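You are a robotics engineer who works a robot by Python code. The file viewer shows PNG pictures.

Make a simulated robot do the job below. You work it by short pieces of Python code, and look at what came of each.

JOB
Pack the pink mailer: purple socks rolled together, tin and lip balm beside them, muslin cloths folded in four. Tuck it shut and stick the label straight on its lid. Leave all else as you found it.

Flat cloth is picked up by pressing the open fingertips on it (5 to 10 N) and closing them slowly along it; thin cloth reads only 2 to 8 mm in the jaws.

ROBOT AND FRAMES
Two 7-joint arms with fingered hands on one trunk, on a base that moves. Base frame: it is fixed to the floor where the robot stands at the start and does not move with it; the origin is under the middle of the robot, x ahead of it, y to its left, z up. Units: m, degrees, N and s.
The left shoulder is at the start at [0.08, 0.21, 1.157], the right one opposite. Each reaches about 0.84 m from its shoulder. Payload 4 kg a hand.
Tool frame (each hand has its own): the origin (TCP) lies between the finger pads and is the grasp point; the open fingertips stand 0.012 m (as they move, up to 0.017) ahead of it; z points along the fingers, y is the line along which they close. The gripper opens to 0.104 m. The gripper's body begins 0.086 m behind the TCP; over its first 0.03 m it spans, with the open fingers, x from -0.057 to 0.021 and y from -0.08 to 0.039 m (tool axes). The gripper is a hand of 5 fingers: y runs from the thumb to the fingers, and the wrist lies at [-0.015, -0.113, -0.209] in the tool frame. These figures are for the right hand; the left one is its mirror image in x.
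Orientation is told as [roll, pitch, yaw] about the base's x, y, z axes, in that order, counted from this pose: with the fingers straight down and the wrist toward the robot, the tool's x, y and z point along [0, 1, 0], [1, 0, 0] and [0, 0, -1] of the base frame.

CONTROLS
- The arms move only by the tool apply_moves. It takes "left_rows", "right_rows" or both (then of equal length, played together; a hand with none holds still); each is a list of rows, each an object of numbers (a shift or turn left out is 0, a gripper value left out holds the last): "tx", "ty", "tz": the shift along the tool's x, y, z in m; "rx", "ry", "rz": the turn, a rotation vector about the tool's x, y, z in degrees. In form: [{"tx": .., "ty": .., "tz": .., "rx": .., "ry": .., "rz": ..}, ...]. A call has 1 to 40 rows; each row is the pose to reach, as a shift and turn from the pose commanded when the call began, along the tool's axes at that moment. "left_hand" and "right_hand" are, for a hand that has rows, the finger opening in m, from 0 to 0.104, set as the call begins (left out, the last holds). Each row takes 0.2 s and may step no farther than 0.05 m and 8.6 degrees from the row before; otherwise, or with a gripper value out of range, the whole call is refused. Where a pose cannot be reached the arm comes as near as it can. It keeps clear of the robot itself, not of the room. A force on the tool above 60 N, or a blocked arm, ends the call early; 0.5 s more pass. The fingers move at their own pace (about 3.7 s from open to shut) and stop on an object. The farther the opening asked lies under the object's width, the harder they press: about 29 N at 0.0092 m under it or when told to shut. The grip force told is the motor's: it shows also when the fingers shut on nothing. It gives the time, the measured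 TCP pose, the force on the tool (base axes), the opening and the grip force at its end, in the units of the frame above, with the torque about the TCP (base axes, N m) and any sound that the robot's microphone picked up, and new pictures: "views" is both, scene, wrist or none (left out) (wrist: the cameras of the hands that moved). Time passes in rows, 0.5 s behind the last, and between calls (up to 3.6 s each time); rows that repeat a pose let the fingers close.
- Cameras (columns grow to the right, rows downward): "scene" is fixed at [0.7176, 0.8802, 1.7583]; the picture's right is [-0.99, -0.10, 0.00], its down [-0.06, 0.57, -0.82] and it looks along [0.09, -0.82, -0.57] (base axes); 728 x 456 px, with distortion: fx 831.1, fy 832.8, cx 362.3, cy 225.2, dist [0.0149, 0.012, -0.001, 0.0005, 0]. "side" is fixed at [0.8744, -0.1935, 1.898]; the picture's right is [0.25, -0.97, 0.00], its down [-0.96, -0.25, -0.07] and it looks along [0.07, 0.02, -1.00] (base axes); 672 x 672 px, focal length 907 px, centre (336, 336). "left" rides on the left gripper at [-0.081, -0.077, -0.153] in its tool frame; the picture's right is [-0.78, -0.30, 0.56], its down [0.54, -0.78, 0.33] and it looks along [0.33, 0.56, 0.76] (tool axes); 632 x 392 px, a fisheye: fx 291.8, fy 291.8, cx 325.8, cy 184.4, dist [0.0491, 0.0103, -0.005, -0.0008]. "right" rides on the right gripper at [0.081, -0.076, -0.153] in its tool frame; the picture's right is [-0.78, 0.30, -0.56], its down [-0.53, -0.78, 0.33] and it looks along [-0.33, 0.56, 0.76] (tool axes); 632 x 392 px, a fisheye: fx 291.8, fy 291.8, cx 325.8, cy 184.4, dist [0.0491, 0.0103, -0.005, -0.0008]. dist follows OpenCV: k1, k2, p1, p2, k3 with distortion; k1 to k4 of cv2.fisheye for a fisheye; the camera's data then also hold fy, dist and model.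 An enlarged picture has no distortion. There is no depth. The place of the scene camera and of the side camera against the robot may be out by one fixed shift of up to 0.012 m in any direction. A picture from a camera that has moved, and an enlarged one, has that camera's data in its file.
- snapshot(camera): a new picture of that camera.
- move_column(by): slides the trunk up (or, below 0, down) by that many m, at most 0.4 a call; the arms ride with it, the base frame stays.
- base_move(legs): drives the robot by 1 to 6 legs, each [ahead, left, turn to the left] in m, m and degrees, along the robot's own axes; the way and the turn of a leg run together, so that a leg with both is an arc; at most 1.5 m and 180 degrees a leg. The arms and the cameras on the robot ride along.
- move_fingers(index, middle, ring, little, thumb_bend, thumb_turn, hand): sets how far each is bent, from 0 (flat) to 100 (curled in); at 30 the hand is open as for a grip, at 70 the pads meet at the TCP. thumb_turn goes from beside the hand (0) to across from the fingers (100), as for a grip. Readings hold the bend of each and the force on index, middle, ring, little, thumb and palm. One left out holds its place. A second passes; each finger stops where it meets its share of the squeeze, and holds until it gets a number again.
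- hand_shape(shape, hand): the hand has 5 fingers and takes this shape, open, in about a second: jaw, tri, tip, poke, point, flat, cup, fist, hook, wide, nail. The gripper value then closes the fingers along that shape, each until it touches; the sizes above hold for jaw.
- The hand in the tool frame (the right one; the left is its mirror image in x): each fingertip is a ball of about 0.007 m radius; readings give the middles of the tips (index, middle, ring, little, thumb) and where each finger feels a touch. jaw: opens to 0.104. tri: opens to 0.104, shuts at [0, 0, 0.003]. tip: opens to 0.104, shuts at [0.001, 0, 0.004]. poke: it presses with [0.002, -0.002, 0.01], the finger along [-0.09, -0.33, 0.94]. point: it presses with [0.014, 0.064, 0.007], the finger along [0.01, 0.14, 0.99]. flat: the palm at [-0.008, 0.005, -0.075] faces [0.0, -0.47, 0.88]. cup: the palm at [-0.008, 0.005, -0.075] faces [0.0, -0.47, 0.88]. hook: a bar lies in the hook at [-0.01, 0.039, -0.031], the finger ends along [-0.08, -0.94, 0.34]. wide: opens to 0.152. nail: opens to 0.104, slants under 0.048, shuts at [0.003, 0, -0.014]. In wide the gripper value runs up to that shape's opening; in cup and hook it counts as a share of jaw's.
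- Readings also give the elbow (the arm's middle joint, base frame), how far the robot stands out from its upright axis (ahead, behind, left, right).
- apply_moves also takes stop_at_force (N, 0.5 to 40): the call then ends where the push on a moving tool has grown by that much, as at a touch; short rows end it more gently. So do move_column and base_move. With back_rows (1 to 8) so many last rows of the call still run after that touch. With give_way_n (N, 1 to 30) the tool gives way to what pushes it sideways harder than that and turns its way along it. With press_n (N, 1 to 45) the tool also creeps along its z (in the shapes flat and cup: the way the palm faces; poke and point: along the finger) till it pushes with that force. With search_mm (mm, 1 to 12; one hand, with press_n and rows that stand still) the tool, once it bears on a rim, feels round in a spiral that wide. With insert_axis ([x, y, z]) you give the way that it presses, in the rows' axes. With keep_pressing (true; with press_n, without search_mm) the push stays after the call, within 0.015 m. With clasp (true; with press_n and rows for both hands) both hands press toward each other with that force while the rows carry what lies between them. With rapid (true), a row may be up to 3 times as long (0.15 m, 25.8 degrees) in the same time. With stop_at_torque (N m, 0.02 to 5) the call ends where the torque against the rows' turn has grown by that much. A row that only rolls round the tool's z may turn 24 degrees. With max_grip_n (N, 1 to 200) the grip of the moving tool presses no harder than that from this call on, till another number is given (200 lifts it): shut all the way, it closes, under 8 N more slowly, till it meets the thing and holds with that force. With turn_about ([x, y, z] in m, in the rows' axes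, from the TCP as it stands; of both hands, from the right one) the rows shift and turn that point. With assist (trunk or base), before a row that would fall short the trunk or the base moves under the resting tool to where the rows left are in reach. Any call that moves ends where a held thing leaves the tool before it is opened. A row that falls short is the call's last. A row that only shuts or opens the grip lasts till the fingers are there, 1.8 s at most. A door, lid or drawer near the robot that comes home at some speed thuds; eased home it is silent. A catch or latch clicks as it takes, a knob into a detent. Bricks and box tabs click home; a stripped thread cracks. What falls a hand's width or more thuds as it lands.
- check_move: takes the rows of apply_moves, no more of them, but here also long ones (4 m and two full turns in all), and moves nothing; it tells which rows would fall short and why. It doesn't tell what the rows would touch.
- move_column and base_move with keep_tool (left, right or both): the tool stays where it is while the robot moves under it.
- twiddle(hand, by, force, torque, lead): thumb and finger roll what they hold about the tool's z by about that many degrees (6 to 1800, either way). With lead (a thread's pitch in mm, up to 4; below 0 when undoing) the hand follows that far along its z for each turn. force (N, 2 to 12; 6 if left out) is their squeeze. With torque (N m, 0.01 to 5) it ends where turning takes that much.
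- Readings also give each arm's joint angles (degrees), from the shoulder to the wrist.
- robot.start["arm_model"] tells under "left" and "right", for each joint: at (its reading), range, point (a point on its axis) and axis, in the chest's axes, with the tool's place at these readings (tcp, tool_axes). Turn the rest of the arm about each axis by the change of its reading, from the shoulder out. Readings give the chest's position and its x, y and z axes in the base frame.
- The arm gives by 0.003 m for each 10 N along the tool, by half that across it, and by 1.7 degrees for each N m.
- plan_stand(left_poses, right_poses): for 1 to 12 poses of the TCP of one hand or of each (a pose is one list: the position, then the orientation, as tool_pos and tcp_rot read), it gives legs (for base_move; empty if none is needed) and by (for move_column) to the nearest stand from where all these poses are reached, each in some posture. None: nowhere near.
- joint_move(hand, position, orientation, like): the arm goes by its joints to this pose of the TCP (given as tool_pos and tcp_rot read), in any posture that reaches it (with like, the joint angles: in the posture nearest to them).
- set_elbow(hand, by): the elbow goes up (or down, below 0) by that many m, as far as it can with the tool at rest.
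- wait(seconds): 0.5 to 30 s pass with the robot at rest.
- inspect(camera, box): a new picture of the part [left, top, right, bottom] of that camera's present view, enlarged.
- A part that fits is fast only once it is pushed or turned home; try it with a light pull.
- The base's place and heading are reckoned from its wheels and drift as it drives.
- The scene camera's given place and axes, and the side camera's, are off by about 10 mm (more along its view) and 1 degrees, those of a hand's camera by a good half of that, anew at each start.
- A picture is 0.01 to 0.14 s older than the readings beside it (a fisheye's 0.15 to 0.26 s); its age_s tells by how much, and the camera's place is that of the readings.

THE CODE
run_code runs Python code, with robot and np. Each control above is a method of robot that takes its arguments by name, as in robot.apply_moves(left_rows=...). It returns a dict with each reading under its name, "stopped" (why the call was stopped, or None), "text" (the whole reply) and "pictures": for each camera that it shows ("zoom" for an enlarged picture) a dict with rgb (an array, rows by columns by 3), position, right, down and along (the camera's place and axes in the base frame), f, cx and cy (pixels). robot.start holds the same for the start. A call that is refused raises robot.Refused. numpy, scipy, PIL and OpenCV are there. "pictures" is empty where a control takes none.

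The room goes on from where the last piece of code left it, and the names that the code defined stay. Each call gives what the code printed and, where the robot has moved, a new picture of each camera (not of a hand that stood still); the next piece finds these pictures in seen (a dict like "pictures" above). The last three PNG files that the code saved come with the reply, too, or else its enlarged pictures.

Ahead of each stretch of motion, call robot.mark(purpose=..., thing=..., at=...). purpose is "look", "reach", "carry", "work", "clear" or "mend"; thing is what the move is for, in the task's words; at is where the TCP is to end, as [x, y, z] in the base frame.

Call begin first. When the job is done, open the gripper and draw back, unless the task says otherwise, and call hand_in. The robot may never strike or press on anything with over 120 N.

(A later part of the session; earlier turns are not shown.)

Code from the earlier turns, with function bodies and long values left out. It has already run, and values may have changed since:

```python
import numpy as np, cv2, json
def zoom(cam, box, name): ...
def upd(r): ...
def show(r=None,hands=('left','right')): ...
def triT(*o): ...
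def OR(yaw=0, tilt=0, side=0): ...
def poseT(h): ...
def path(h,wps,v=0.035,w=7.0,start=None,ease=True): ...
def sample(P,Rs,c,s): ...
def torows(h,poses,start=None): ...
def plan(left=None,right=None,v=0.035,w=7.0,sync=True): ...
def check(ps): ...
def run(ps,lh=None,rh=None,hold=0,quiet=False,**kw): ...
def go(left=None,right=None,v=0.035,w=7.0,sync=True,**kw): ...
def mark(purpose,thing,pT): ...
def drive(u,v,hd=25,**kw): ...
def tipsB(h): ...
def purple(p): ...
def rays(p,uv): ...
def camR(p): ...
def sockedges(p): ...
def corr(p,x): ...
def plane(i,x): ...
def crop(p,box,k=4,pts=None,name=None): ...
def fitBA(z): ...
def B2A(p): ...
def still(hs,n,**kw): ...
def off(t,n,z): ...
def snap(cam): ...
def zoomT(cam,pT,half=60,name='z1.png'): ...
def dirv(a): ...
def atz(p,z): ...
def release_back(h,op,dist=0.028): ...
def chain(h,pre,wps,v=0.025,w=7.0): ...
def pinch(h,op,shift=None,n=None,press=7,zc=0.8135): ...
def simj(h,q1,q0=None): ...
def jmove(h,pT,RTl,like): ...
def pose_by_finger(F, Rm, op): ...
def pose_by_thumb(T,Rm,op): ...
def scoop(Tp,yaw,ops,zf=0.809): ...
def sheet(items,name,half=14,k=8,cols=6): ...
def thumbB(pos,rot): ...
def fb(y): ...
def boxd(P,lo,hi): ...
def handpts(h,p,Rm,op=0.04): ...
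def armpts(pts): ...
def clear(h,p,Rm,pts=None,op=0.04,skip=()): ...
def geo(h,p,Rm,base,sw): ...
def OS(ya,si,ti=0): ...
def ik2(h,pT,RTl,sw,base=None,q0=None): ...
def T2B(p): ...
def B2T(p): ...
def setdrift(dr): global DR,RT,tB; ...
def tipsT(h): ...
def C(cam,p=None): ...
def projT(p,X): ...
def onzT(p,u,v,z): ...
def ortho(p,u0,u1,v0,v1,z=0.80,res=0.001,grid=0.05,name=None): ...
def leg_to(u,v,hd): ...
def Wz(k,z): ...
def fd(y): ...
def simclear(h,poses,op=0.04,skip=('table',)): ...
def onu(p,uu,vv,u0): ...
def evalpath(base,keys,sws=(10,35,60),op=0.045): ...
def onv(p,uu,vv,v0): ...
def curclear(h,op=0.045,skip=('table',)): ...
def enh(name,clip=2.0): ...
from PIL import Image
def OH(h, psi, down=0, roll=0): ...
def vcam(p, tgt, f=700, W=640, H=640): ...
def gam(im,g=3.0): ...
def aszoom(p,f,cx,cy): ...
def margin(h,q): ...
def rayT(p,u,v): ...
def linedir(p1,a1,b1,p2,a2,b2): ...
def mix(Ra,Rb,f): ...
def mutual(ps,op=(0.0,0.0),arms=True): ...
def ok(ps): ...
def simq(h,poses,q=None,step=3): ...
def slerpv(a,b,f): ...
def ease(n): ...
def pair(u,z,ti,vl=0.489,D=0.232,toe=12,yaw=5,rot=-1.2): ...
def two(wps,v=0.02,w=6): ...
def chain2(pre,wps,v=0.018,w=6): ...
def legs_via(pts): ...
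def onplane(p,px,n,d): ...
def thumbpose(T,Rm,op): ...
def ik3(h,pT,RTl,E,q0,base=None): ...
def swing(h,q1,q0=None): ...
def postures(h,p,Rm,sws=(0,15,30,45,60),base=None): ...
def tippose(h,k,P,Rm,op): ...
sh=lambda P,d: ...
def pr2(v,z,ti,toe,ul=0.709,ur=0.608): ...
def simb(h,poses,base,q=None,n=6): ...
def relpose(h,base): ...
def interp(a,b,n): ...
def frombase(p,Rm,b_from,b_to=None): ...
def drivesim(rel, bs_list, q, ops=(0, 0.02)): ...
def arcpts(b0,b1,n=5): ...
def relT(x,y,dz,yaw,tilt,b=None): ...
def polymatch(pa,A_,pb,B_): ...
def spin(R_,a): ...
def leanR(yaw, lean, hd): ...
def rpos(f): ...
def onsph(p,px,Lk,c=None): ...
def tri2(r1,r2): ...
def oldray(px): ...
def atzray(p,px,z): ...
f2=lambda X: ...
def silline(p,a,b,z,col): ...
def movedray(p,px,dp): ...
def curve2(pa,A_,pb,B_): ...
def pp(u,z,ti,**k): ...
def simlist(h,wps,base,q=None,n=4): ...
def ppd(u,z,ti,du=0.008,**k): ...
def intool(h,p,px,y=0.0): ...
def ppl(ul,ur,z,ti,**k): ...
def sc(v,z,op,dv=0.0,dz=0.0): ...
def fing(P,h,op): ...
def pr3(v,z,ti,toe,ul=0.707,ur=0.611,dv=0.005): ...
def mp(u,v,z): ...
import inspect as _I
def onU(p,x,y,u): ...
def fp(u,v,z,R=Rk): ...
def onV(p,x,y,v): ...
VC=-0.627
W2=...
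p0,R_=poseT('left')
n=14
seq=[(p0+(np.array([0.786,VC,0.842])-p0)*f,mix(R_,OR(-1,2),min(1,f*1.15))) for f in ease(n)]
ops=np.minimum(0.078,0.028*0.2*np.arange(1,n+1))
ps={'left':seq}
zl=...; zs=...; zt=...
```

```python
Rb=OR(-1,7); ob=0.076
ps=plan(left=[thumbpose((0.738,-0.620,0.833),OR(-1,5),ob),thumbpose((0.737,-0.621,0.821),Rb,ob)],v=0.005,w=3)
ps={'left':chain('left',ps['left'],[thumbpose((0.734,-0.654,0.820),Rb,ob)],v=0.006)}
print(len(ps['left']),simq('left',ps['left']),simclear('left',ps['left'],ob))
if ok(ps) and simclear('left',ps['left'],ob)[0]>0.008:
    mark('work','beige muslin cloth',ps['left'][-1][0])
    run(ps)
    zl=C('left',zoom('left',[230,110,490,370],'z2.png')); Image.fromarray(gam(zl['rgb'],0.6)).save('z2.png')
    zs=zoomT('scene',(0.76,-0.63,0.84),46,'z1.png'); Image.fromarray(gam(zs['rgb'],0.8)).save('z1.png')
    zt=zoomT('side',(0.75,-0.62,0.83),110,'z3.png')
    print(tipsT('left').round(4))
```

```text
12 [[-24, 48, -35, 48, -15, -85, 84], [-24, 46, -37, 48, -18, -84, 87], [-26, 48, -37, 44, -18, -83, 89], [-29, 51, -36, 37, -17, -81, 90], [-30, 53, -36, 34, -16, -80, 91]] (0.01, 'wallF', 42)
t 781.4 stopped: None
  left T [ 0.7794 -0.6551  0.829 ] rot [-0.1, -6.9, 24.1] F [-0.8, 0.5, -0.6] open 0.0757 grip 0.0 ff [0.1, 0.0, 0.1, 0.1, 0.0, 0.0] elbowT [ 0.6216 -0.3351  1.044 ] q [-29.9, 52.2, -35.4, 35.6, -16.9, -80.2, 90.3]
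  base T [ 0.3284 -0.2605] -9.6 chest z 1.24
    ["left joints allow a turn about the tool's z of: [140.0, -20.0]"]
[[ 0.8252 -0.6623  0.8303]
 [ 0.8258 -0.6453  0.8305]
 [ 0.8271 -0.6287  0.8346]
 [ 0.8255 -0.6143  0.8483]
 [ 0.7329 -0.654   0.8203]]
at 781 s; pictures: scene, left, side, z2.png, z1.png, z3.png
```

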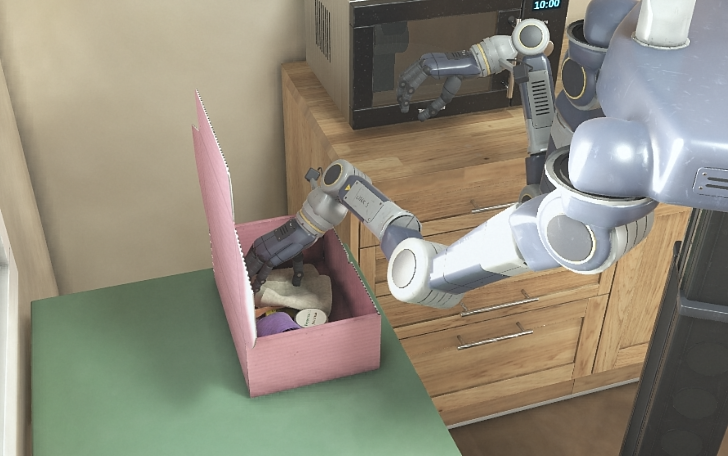

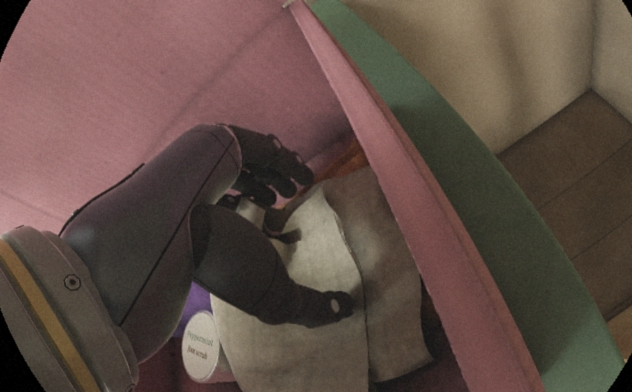

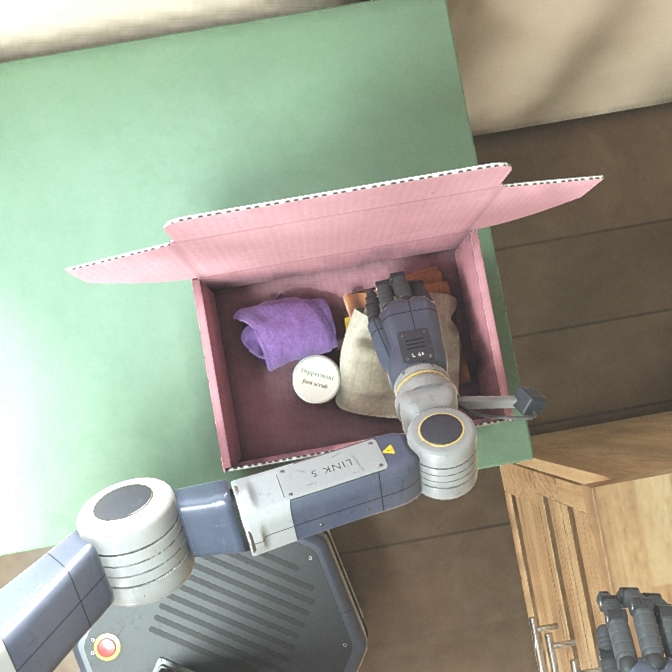

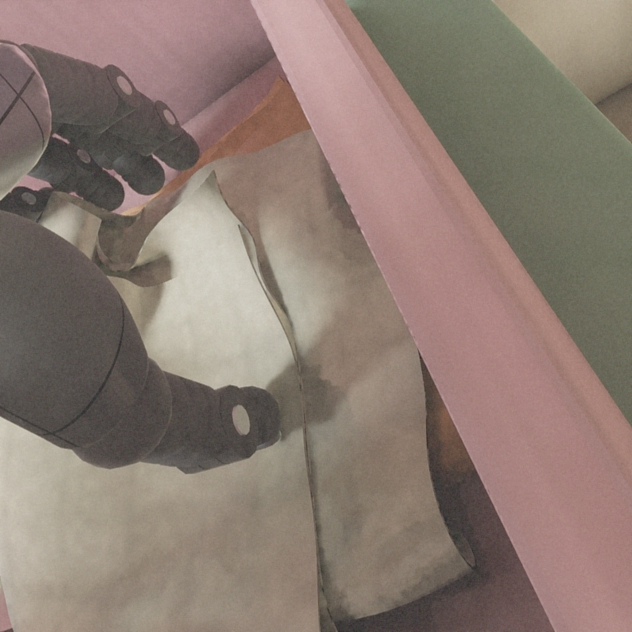

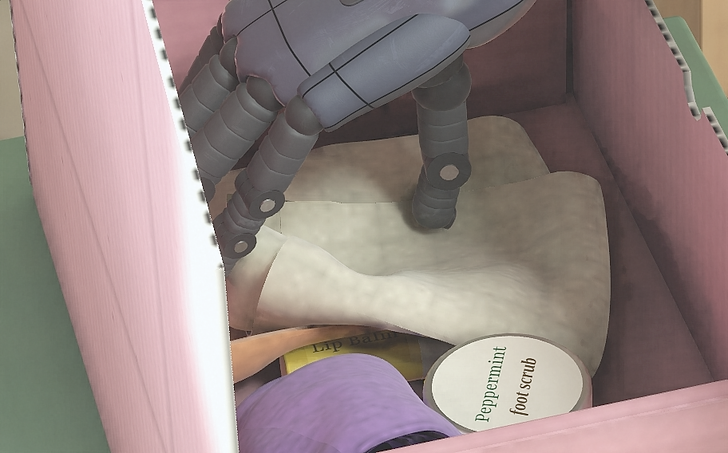

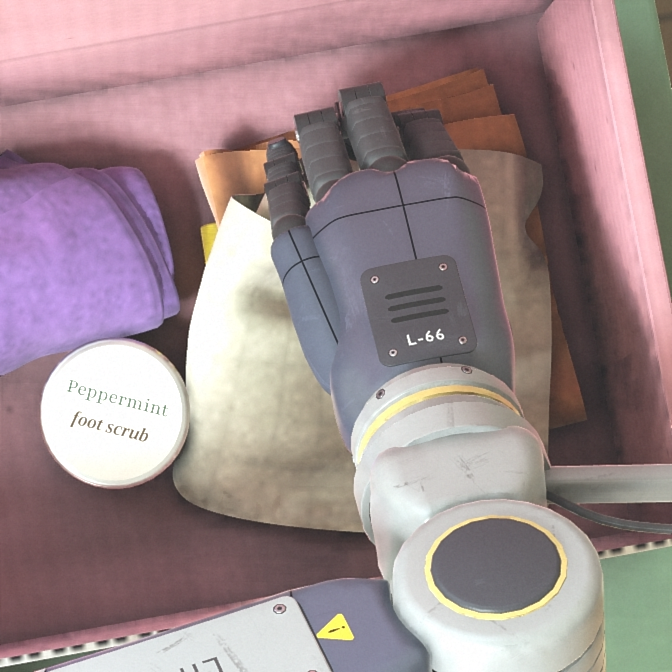

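```python
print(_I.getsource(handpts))
zl=C('left',zoom('left',[230,110,490,370],'z2.png'))
print('free edge now',[onzT(zl,*px,0.822).round(3).tolist() for px in [(215,172),(290,340),(308,450),(318,560)]])
print('bottom edge now',[onzT(zl,*px,0.815).round(3).tolist() for px in [(420,350),(430,450),(472,565)]])
for ti in (7,4,2):
    p,Rm=thumbpose((0.735,-0.68,0.812),OR(-1,ti),ob); print(ti,clear('left',p,Rm,None,ob,('table',)),handpts('left',p,Rm,ob)[0][:5].round(3).tolist())
X,rr=handpts('left',*poseT('left'),ob); print(X[42],rr[42])
```

```text
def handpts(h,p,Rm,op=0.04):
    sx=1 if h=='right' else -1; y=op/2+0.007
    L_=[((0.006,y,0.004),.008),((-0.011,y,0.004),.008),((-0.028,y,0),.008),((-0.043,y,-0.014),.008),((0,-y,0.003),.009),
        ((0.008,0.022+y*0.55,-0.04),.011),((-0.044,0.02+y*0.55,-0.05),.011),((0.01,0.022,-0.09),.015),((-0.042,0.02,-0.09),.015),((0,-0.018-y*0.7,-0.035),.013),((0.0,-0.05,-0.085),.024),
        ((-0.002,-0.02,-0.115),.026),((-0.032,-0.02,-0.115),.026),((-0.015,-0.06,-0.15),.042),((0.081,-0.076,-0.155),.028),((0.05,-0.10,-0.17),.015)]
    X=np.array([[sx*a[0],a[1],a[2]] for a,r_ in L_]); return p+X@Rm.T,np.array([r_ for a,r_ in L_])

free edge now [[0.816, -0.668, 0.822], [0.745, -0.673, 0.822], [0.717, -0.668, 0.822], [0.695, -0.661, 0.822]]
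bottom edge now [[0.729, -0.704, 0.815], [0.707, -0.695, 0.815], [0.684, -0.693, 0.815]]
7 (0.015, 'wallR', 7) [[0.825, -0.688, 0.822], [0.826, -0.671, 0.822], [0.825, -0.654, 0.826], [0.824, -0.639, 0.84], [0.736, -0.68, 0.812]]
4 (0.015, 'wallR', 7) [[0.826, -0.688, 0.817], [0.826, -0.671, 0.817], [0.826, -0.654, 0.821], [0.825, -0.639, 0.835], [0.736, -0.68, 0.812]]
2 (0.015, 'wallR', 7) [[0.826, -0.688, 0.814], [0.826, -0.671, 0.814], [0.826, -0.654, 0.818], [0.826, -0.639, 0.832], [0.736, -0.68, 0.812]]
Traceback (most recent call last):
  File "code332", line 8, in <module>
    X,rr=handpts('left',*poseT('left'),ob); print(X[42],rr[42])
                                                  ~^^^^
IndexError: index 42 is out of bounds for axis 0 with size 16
at 781 s; pictures: z2.png
```

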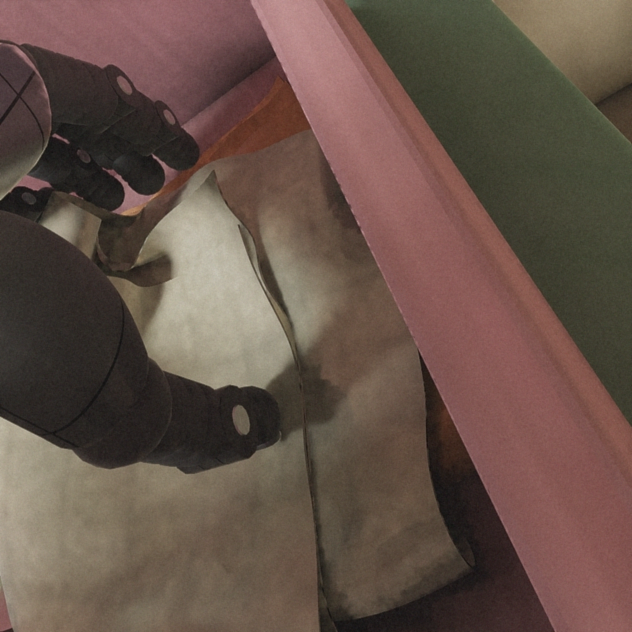

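```python
Rb=OR(-1,4.5)
ps=plan(left=[thumbpose((0.735,-0.654,0.812),Rb,ob)],v=0.004,w=3)
ps={'left':chain('left',ps['left'],[thumbpose((0.735,-0.675,0.812),Rb,ob)],v=0.005)}
print(len(ps['left']),simq('left',ps['left']),simclear('left',ps['left'],ob))
if ok(ps) and simclear('left',ps['left'],ob)[0]>0.006:
    mark('work','beige muslin cloth',ps['left'][-1][0])
    run(ps,stop_at_force=8)
    zl=C('left',zoom('left',[230,110,490,370],'z2.png')); Image.fromarray(gam(zl['rgb'],0.6)).save('z2.png')
    zs=zoomT('scene',(0.76,-0.63,0.84),46,'z1.png'); Image.fromarray(gam(zs['rgb'],0.8)).save('z1.png')
    zt=zoomT('side',(0.75,-0.62,0.83),110,'z3.png')
    print(tipsT('left').round(4))
```

```text
9 [[-30, 53, -35, 33, -16, -79, 90], [-31, 54, -34, 30, -15, -77, 90], [-33, 58, -34, 23, -14, -74, 91], [-35, 60, -33, 19, -14, -72, 91]] (0.009, 'wallF', 42)
t 783.6 stopped: stopped in row 9 (left hand): the force on the tool changed by as much as was asked; the commanded pose now lies on the row's line, as far along as the tool got
  left T [ 0.7796 -0.6701  0.821 ] rot [0.0, -4.4, 24.0] F [-2.6, -0.5, 3.5] open 0.0552 grip 6.3 ff [0.0, 0.0, 0.1, 0.0, 0.0, 0.0] elbowT [ 0.6158 -0.3545  1.062 ] q [-32.8, 56.8, -33.4, 25.7, -14.4, -75.4, 90.3]
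  base T [ 0.3283 -0.2606] -9.6 chest z 1.2399
   off target left 0.0062 0.2
    ["left joints allow a turn about the tool's z of: [120.0, -10.0]", "stopped in row 9 (left hand): the force on the tool changed by as much as was asked; the commanded pose now lies on the row's line, as far along as the tool got"]
[[ 0.8141 -0.6769  0.8201]
 [ 0.8174 -0.6597  0.8205]
 [ 0.8148 -0.6441  0.823 ]
 [ 0.8143 -0.6288  0.8358]
 [ 0.7463 -0.6696  0.8154]]
at 784 s; pictures: scene, left, side, z2.png, z1.png, z3.png
```

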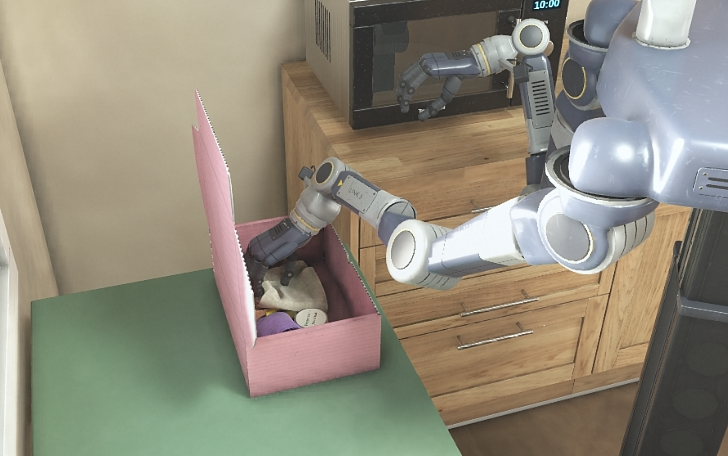

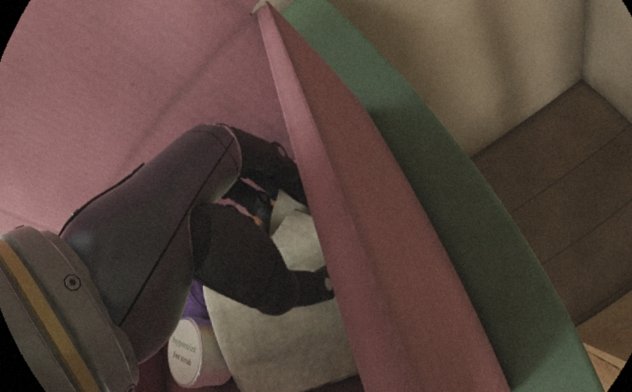

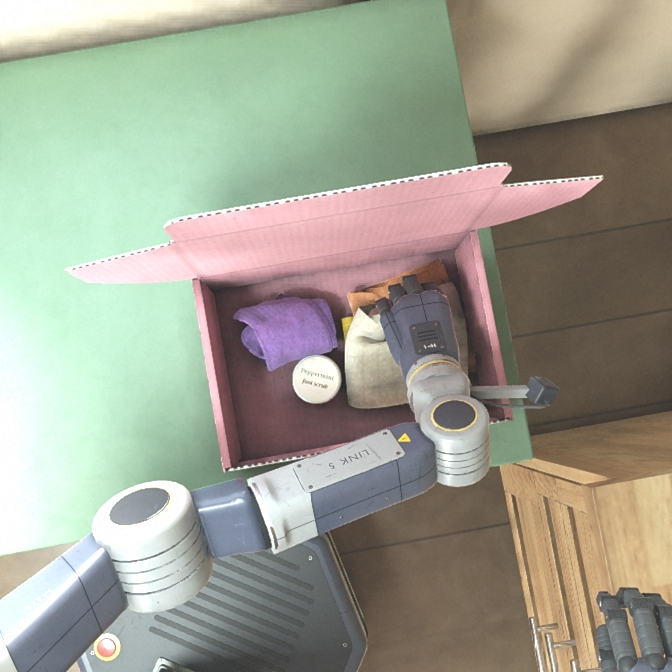

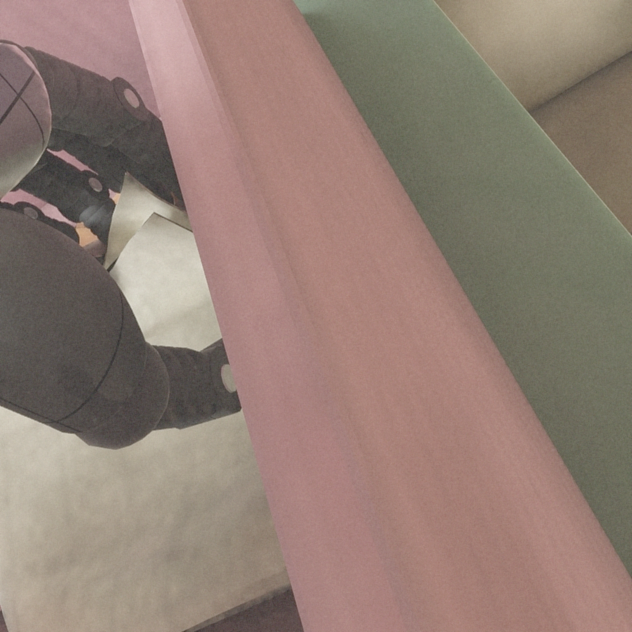

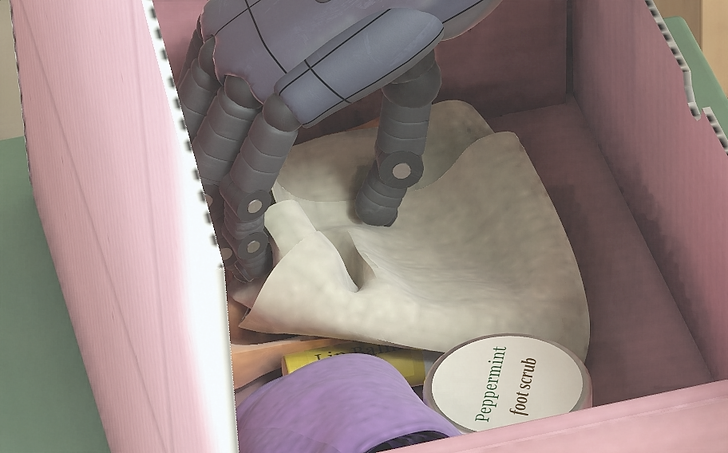

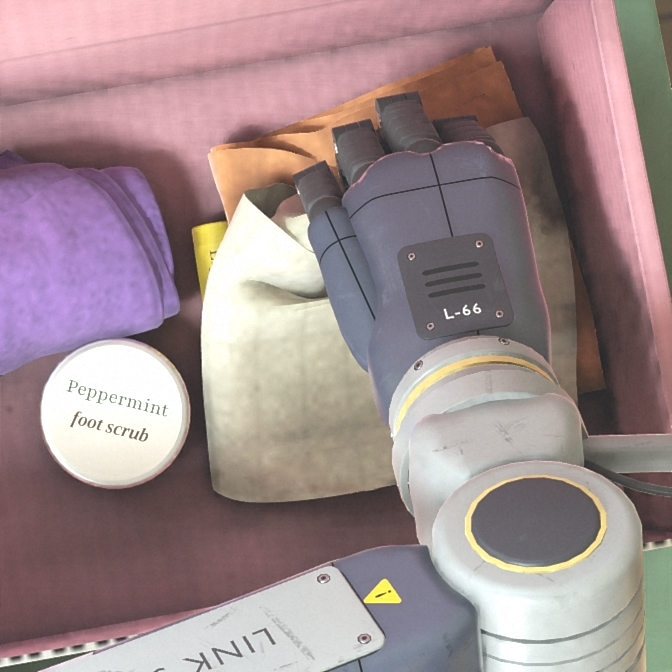

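```python
p0,R_=poseT('left')
ps=plan(left=[(p0+[0.002,0.002,0.022],R_),((0.775,-0.635,0.90),OR(-3,0))],v=0.014,w=4)
print(len(ps['left']),simq('left',ps['left']),simclear('left',ps['left'],0.055))
if ok(ps):
    mark('clear','beige muslin cloth',ps['left'][-1][0])
    run(ps)
    zl=C('left',zoom('left',[260,150,490,380],'z2.png')); Image.fromarray(gam(zl['rgb'],0.6)).save('z2.png')
    zs=zoomT('scene',(0.76,-0.63,0.83),46,'z1.png'); Image.fromarray(gam(zs['rgb'],0.8)).save('z1.png')
    zt=zoomT('side',(0.75,-0.62,0.83),110,'z3.png')
```

```text
8 [[-33, 57, -33, 26, -14, -76, 90], [-28, 55, -33, 39, -13, -84, 84], [-24, 52, -32, 51, -12, -91, 78], [-24, 52, -32, 53, -12, -92, 77]] (0.016, 'wallF', 42)
t 786.5 stopped: None
  left T [ 0.7756 -0.6341  0.8973] rot [0.1, -0.3, 22.3] F [-2.0, -0.1, -1.1] open 0.0769 grip 0.0 ff [0.0, 0.1, 0.1, 0.1, 0.0, 0.0] elbowT [ 0.6387 -0.3199  1.039 ] q [-23.8, 51.1, -31.6, 54.1, -12.4, -92.5, 77.1]
  base T [ 0.3284 -0.2605] -9.6 chest z 1.24
    ["left joints allow a turn about the tool's z of: [140.0, -40.0]"]
at 786 s; pictures: scene, left, side, z2.png, z1.png, z3.png
```

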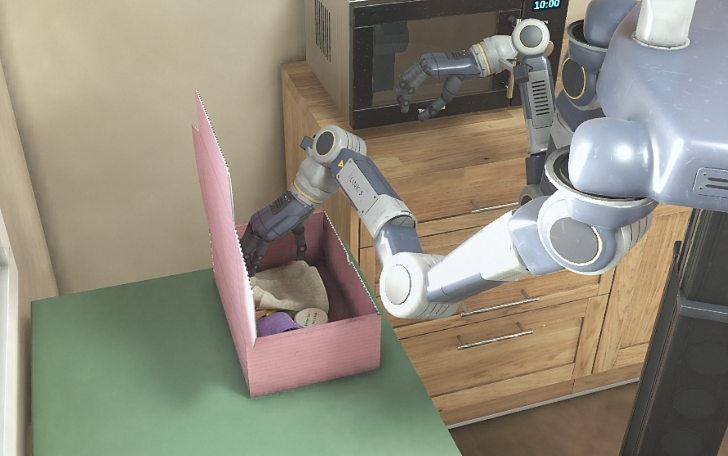

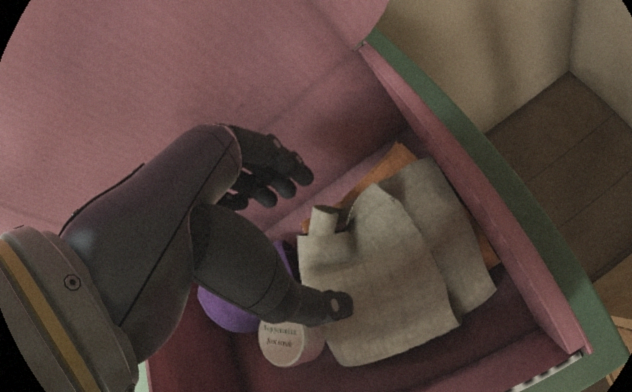

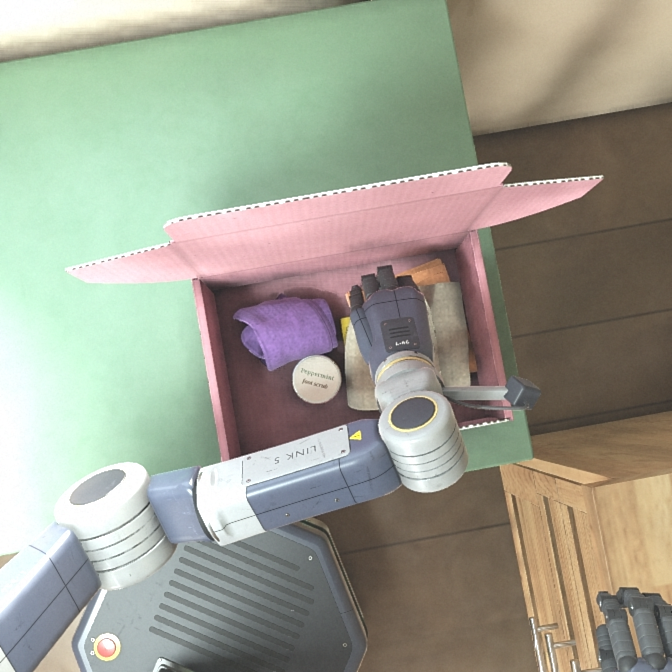

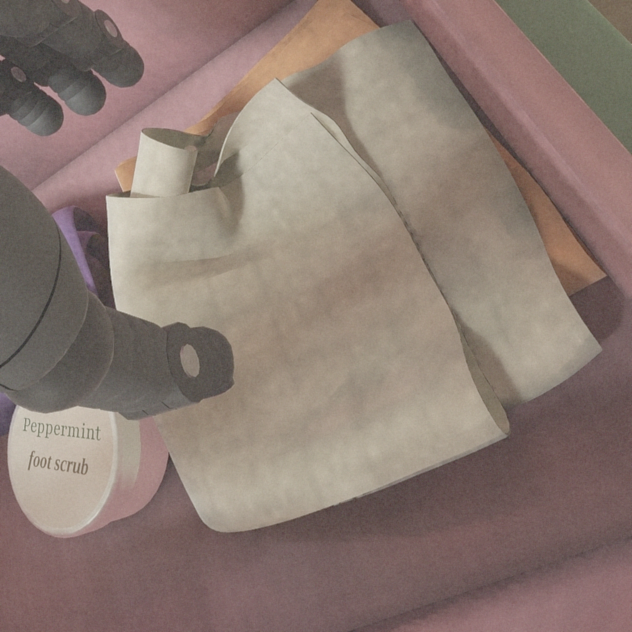

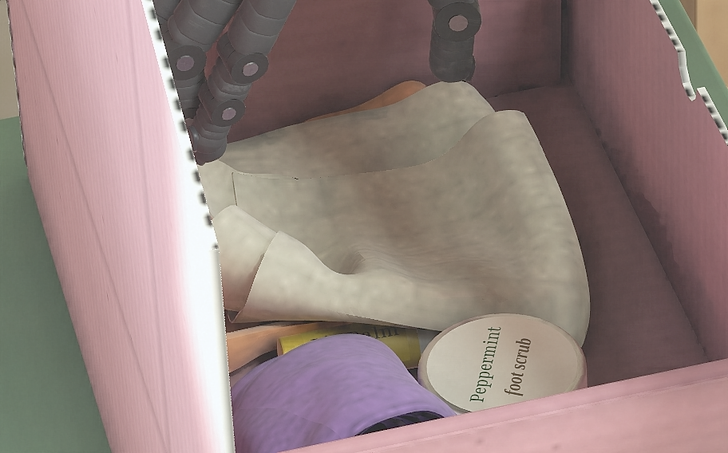

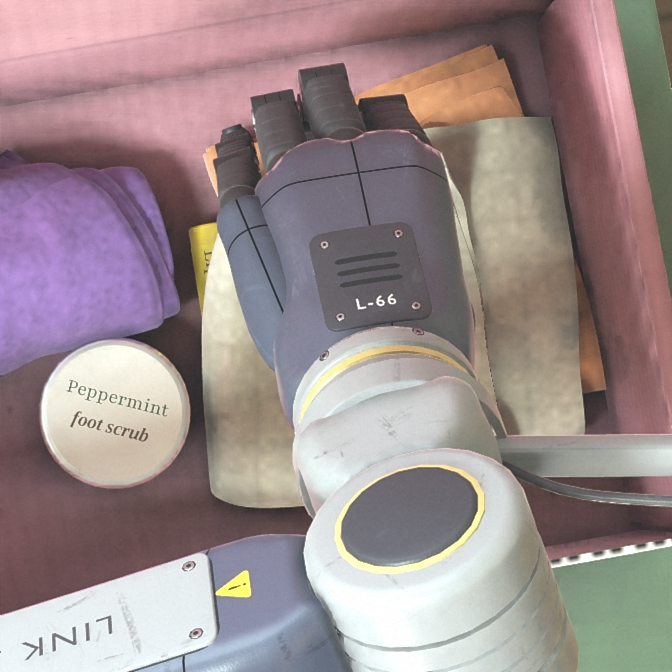

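```python
za=C('left',zoom('left',[295,160,415,280],'a.png')); im=gam(cv2.GaussianBlur(za['rgb'],(0,0),1.0),0.6); Image.fromarray(im).resize((1000,1000),Image.LANCZOS).save('a.png')
zb=zoomT('scene',(0.79,-0.655,0.83),22,'b.png')
zc=zoomT('side',(0.775,-0.685,0.825),56,'c.png')
print(B2T(za['position']))
```

```text
[ 0.6901 -0.7154  1.0477]
at 786 s; pictures: a.png, b.png, c.png
```

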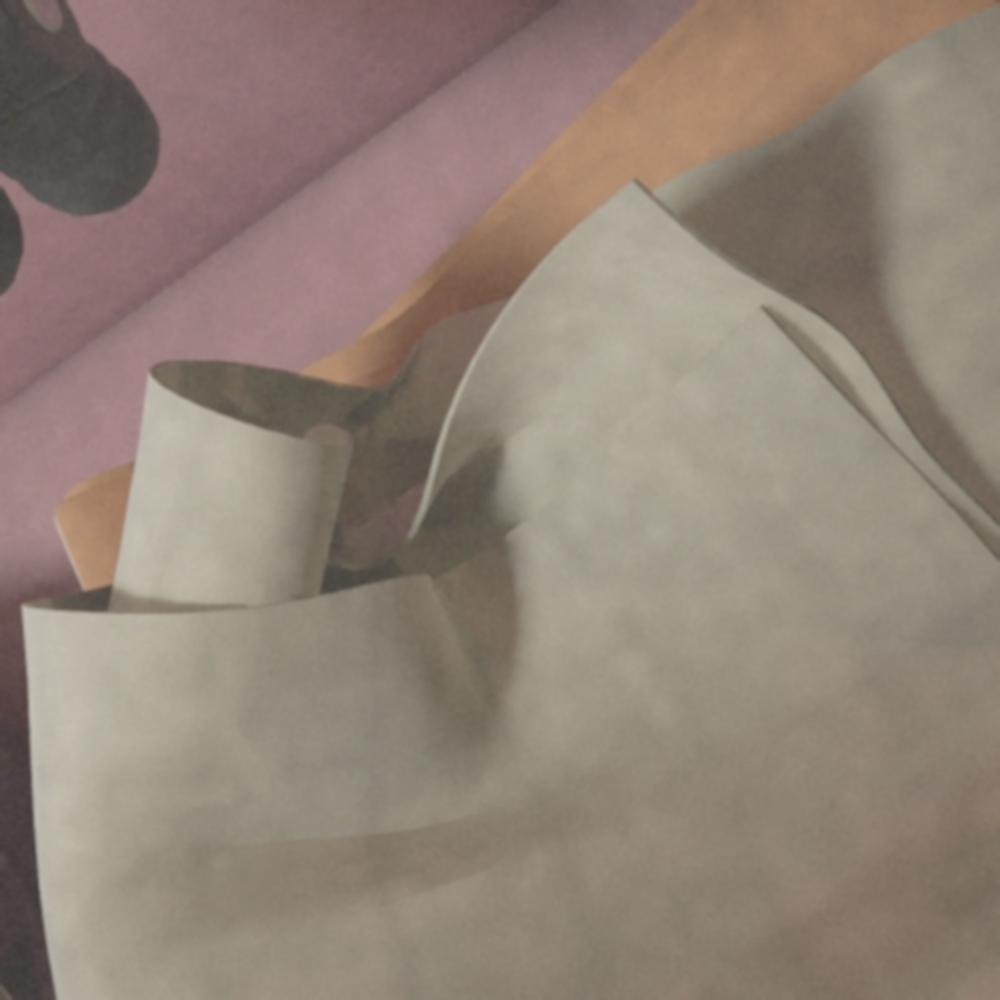

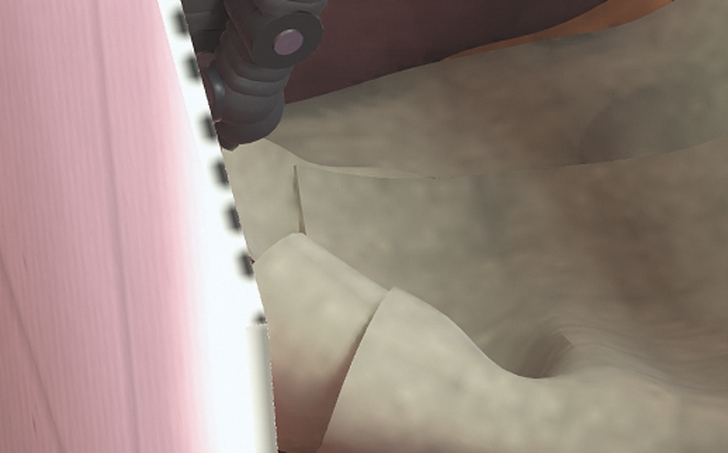

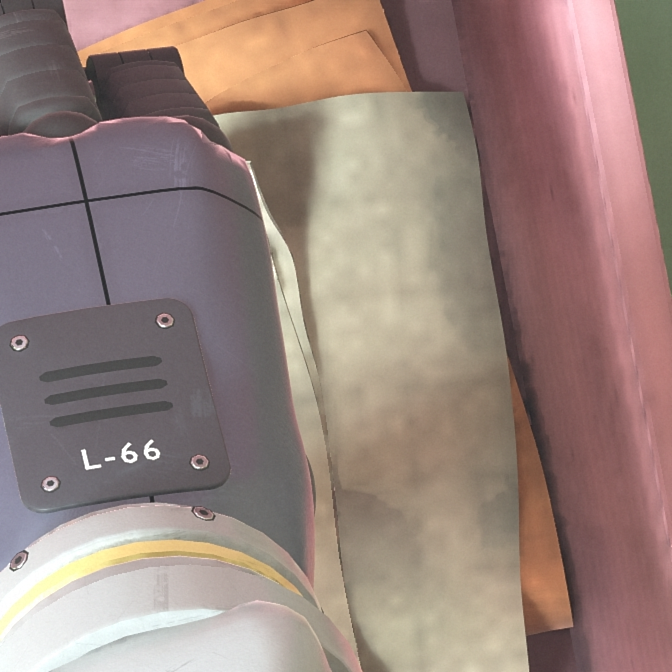

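```python
s=0.632
print('L2 corner',triT((za,636*s,180*s),(zc,249,160)))
print('L1 corner',triT((za,764*s,307*s),(zb,296,166)), triT((za,764*s,307*s),(zc,271,250)), triT((zb,296,166),(zc,271,250)))
print('L2 edge scene+side'); curve2(zb,[(270,142),(310,164),(370,176),(435,178),(520,174),(600,165),(680,150)],zc,[(249,160),(275,215),(296,258),(305,330),(325,410),(335,500),(346,590),(360,670)])
print('L3 edge scene+side'); curve2(zb,[(290,104),(360,86),(440,62),(560,40),(640,18)],zc,[(467,93),(478,160),(490,260),(508,360),(517,450),(522,560),(526,670)])
print('L3 corner',triT((zl,412,20),(zc,467,93)),'front',triT((zl,602,349),(zs,482,92)),'top front',triT((zl,510,435),(zs,520,113)))
print('tips',tipsT('left')[0].round(4),projT(zb,tipsT('left')[0]),projT(za,tipsT('left')[0])/s)
print('wall inner',[onzT(zc,*px,0.921).round(4) for px in [(585,30),(672,560)]], [onzT(zc,*px,0.803).round(4) for px in [(455,5),(578,660)]])
```

```text
L2 corner (array([ 0.812 , -0.6732,  0.8457]), [0.0013, 0.0013])
L1 corner (array([ 0.7986, -0.6759,  0.8322]), [0.001, 0.001]) (array([ 0.7952, -0.6756,  0.838 ]), [0.0022, 0.0022]) (array([ 0.796 , -0.6751,  0.8316]), [0.0017, 0.0017])
L2 edge scene+side
(270, 142) [[0.802, -0.675, 0.838]]
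(310, 164) [[0.795, -0.679, 0.829]]
(370, 176) [[0.784, -0.68, 0.823]]
(435, 178) [[0.772, -0.68, 0.819]]
(520, 174) [[0.757, -0.68, 0.816]]
(600, 165) [[0.743, -0.679, 0.815]]
(680, 150) [[0.728, -0.678, 0.816]]
L3 edge scene+side
(290, 104) [[0.79, -0.72, 0.81]]
(360, 86) [[0.777, -0.72, 0.812]]
(440, 62) [[0.762, -0.719, 0.815]]
(560, 40) [[0.74, -0.716, 0.816]]
(640, 18) [[0.726, -0.713, 0.82]]
L3 corner (array([ 0.8205, -0.7241,  0.8073]), [0.0013, 0.0013]) front (array([ 0.6939, -0.7091,  0.8198]), [0.001, 0.001]) top front (array([ 0.6864, -0.6771,  0.8313]), [0.0007, 0.0007])
tips [ 0.8213 -0.6418  0.8937] [[182.2255  21.7177]] [[ 93.601  142.4768]]
wall inner [array([ 0.8156, -0.7273,  0.921 ]), array([ 0.7183, -0.7232,  0.921 ])] [array([ 0.8387, -0.7248,  0.803 ]), array([ 0.7035, -0.7225,  0.803 ])]
at 786 s; pictures: none, as the robot has not moved
```

```python
print('L3 hem',[onU(za,px[0]*s,px[1]*s,0.826).round(3).tolist() for px in [(700,168),(505,300),(430,330),(380,388)]])
print('L2 hem',[onU(za,px[0]*s,px[1]*s,0.814).round(3).tolist() for px in [(570,235),(510,300),(460,390),(430,490),(412,540)]])
Rp=OR(-1,0,0); PP=np.array([0.797,-0.665,0.832])
mark('mend','beige muslin cloth',(0.782,-0.666,0.830))
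r=upd(robot.hand_shape(shape='tip',hand='left')); show(r,hands=['left']); print(tipsT('left').round(4), intool)
p0,R_=poseT('left'); n=12
seq=[]
for f in ease(n):
    seq.append((p0+(PP-p0)*np.array([f**1.6,f,f**1.3]),mix(R_,Rp,f)))
ops=np.maximum(0.045,0.104-0.028*0.2*np.arange(1,n+1))
print([clear('left',p,Rm,None,o,('table',))[:2] for (p,Rm),o in zip(seq,ops)], simq('left',seq), ok({'left':seq}))
```

```text
L3 hem [[0.826, -0.676, 0.818], [0.826, -0.648, 0.819], [0.826, -0.64, 0.824], [0.826, -0.629, 0.82]]
L2 hem [[0.814, -0.665, 0.843], [0.814, -0.654, 0.839], [0.814, -0.641, 0.829], [0.814, -0.627, 0.814], [0.814, -0.619, 0.806]]
t 787.4 stopped: None
  left T [ 0.7753 -0.6343  0.8976] rot [0.2, -0.3, 22.3] F [-2.0, -0.1, -1.1] open 0.1018 grip 0.1 ff [0.1, 0.0, 0.0, 0.0, 0.0, 0.0] elbowT [ 0.6387 -0.3199  1.039 ] q [-23.9, 51.2, -31.6, 54.1, -12.5, -92.5, 77.1]
  base T [ 0.3284 -0.2605] -9.6 chest z 1.24
[[ 0.8325 -0.6367  0.8951]
 [ 0.7717 -0.6251  0.9395]
 [ 0.77   -0.6088  0.9487]
 [ 0.7662 -0.5968  0.9532]
 [ 0.7165 -0.6312  0.8958]] <function intool at 0x7f5bb2e23ce0>
[(0.02, 'lid'), (0.023, 'lid'), (0.024, 'lid'), (0.024, 'lid'), (0.024, 'lid'), (0.024, 'lid'), (0.023, 'lid'), (0.022, 'lid'), (0.021, 'lid'), (0.02, 'lid'), (0.017, 'lid'), (0.016, 'lid')] [[-24, 52, -31, 52, -12, -92, 77], [-26, 53, -31, 47, -12, -89, 79], [-27, 55, -31, 40, -12, -84, 81], [-29, 57, -31, 31, -12, -78, 83], [-30, 59, -30, 26, -11, -75, 85]] True
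at 787 s; pictures: scene, left, side
```

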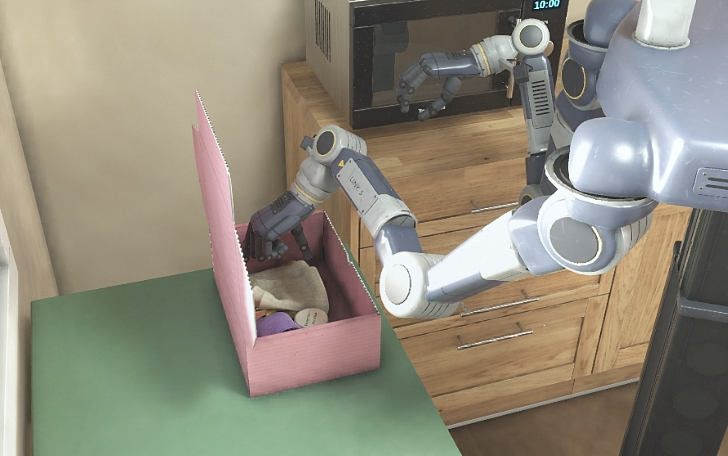

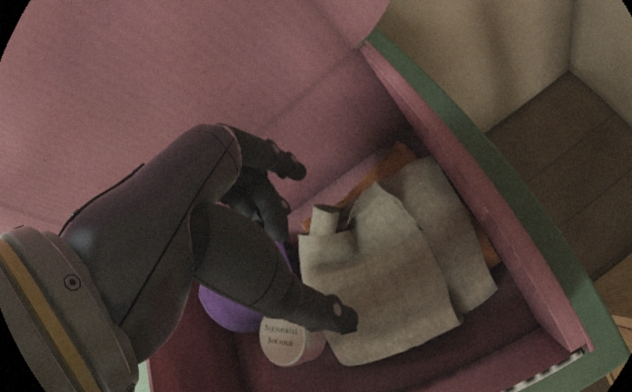

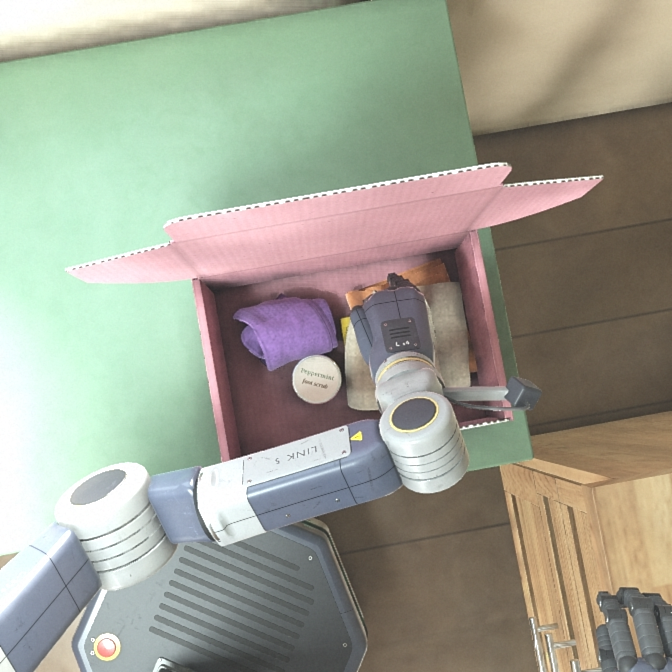

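```python
Rp=OR(-1,0,-8); PP=np.array([0.797,-0.664,0.832])
seq=[(p0+(PP-p0)*np.array([f**1.6,f,f**1.3]),mix(R_,Rp,f)) for f in ease(n)]
print(simq('left',seq),simclear('left',seq[6:],0.045))
if ok({'left':seq}):
    run({'left':seq},lh=0.045)
    print(tipsT('left').round(4))
    za=C('left',zoom('left',[250,150,400,300],'a.png')); im=gam(cv2.GaussianBlur(za['rgb'],(0,0),1.0),0.55); Image.fromarray(im).resize((900,900),Image.LANCZOS).save('a.png')
    zb=zoomT('scene',(0.79,-0.655,0.83),26,'b.png')
```

```text
[[-24, 52, -31, 53, -12, -92, 78], [-24, 51, -31, 50, -12, -88, 80], [-25, 51, -31, 47, -13, -83, 83], [-25, 51, -31, 42, -13, -77, 85], [-25, 51, -30, 39, -13, -73, 87]] (0.016, 'lid', 5)
t 790.1 stopped: None
  left T [ 0.7968 -0.6644  0.8321] rot [-7.8, 0.2, 24.0] F [-0.8, 0.2, -0.6] open 0.0461 grip 0.0 ff [0.0, 0.0, 0.1, 0.1, 0.1, 0.1] elbowT [ 0.6333 -0.3196  1.035 ] q [-25.0, 50.3, -30.0, 40.7, -13.1, -74.0, 86.4]
  base T [ 0.3284 -0.2605] -9.6 chest z 1.24
    ["left joints allow a turn about the tool's z of: [130.0, -30.0]"]
[[ 0.8267 -0.6651  0.8277]
 [ 0.7934 -0.6491  0.8769]
 [ 0.7909 -0.632   0.8838]
 [ 0.7906 -0.6208  0.8883]
 [ 0.7657 -0.6633  0.8293]]
at 790 s; pictures: scene, left, side, a.png, b.png
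```

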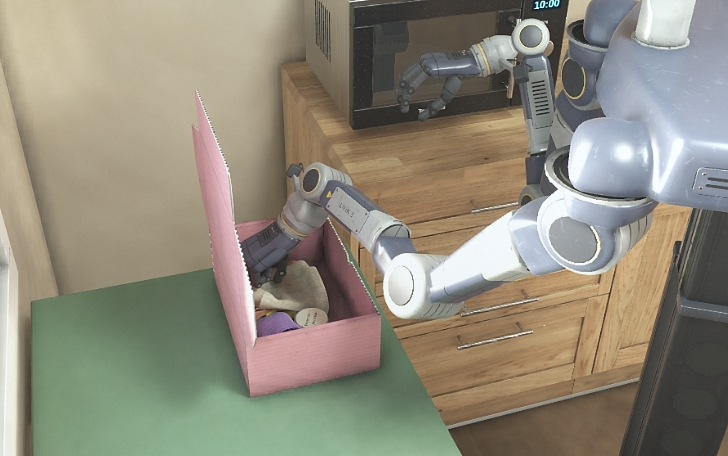

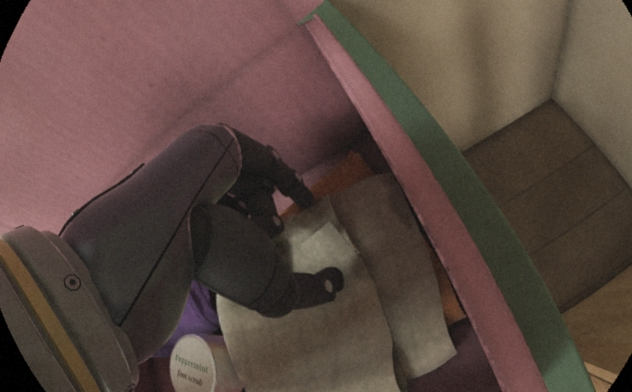

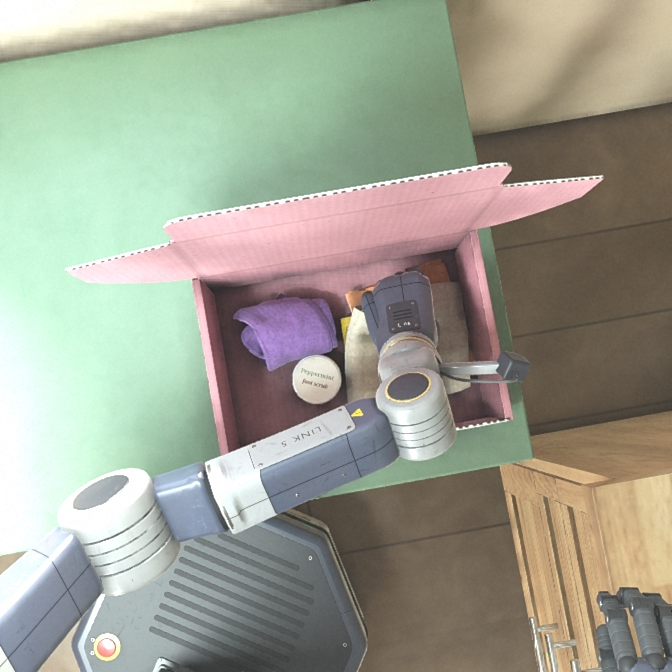

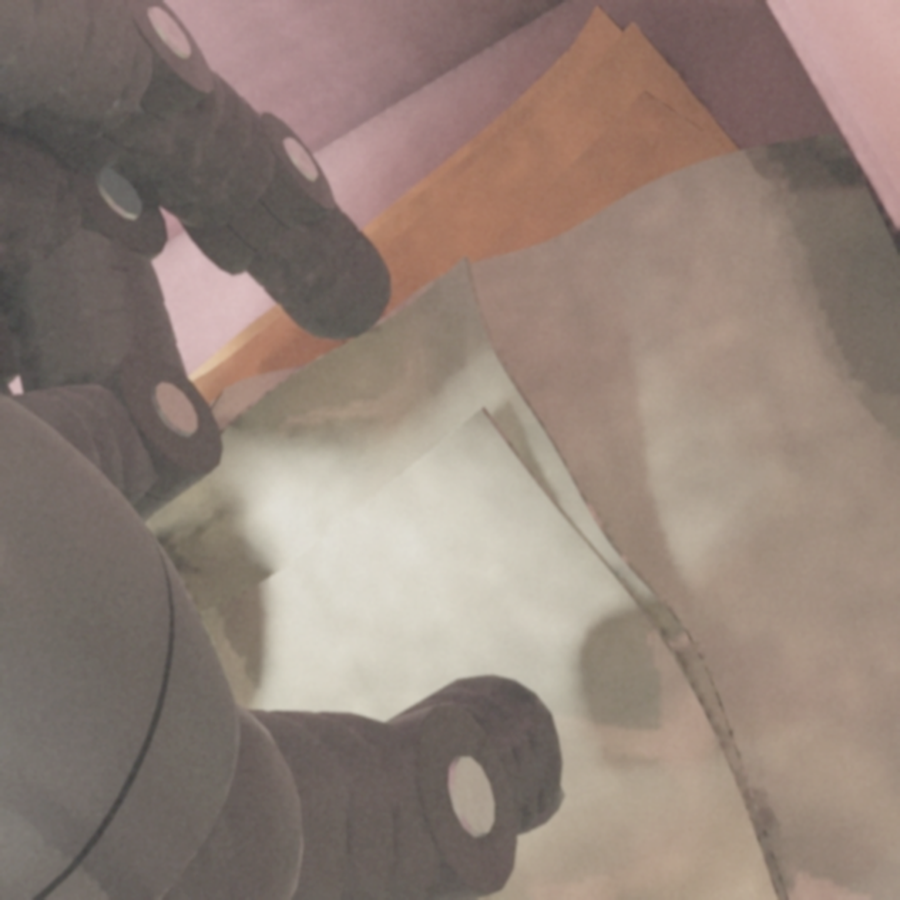

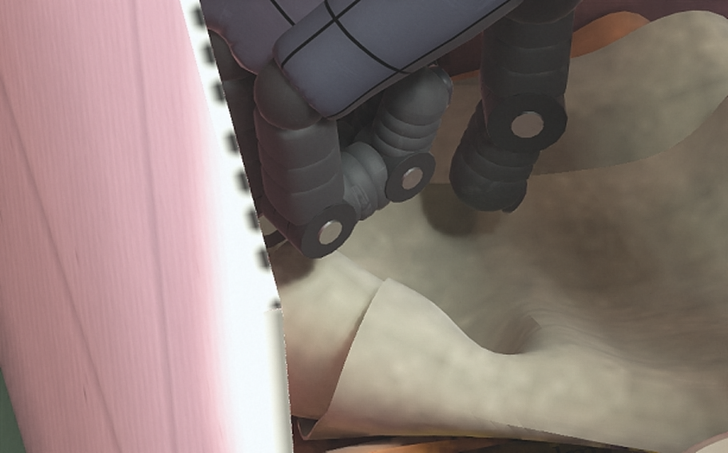

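```python
s=632/900
for nm,px in [('L2 corner',(467,260)),('L1 corner',(485,409)),('hem at index',(365,333)),('L3 hem',(560,238)),('thumb shadow',(625,670)),('edge',(660,610))]:
    print(nm,[onzT(za,px[0]*s,px[1]*s,z).round(4).tolist() for z in (0.815,0.825,0.835,0.845)])
print(projT(za,tipsT('left'))/s)
zc=zoomT('side',(0.80,-0.685,0.825),40,'c.png')
zb=zoomT('scene',(0.80,-0.67,0.83),16,'b.png')
```

```text
L2 corner [[0.8284, -0.6779, 0.815], [0.822, -0.6806, 0.825], [0.8157, -0.6833, 0.835], [0.8094, -0.686, 0.845]]
L1 corner [[0.8079, -0.6725, 0.815], [0.8027, -0.6756, 0.825], [0.7976, -0.6786, 0.835], [0.7924, -0.6816, 0.845]]
hem at index [[0.8267, -0.6609, 0.815], [0.8204, -0.6646, 0.825], [0.8142, -0.6683, 0.835], [0.808, -0.6719, 0.845]]
L3 hem [[0.824, -0.6905, 0.815], [0.8179, -0.6925, 0.825], [0.8118, -0.6945, 0.835], [0.8057, -0.6965, 0.845]]
thumb shadow [[0.7706, -0.6764, 0.815], [0.7675, -0.6793, 0.825], [0.7644, -0.6821, 0.835], [0.7613, -0.6849, 0.845]]
edge [[0.7748, -0.683, 0.815], [0.7715, -0.6854, 0.825], [0.7682, -0.6878, 0.835], [0.7648, -0.6903, 0.845]]
[[ 343.3987  284.4982]
 [  43.9629  468.0304]
 [-146.0246  558.7745]
 [-275.2954  608.5477]
 [ 487.686   746.1826]]
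at 790 s; pictures: c.png, b.png
```

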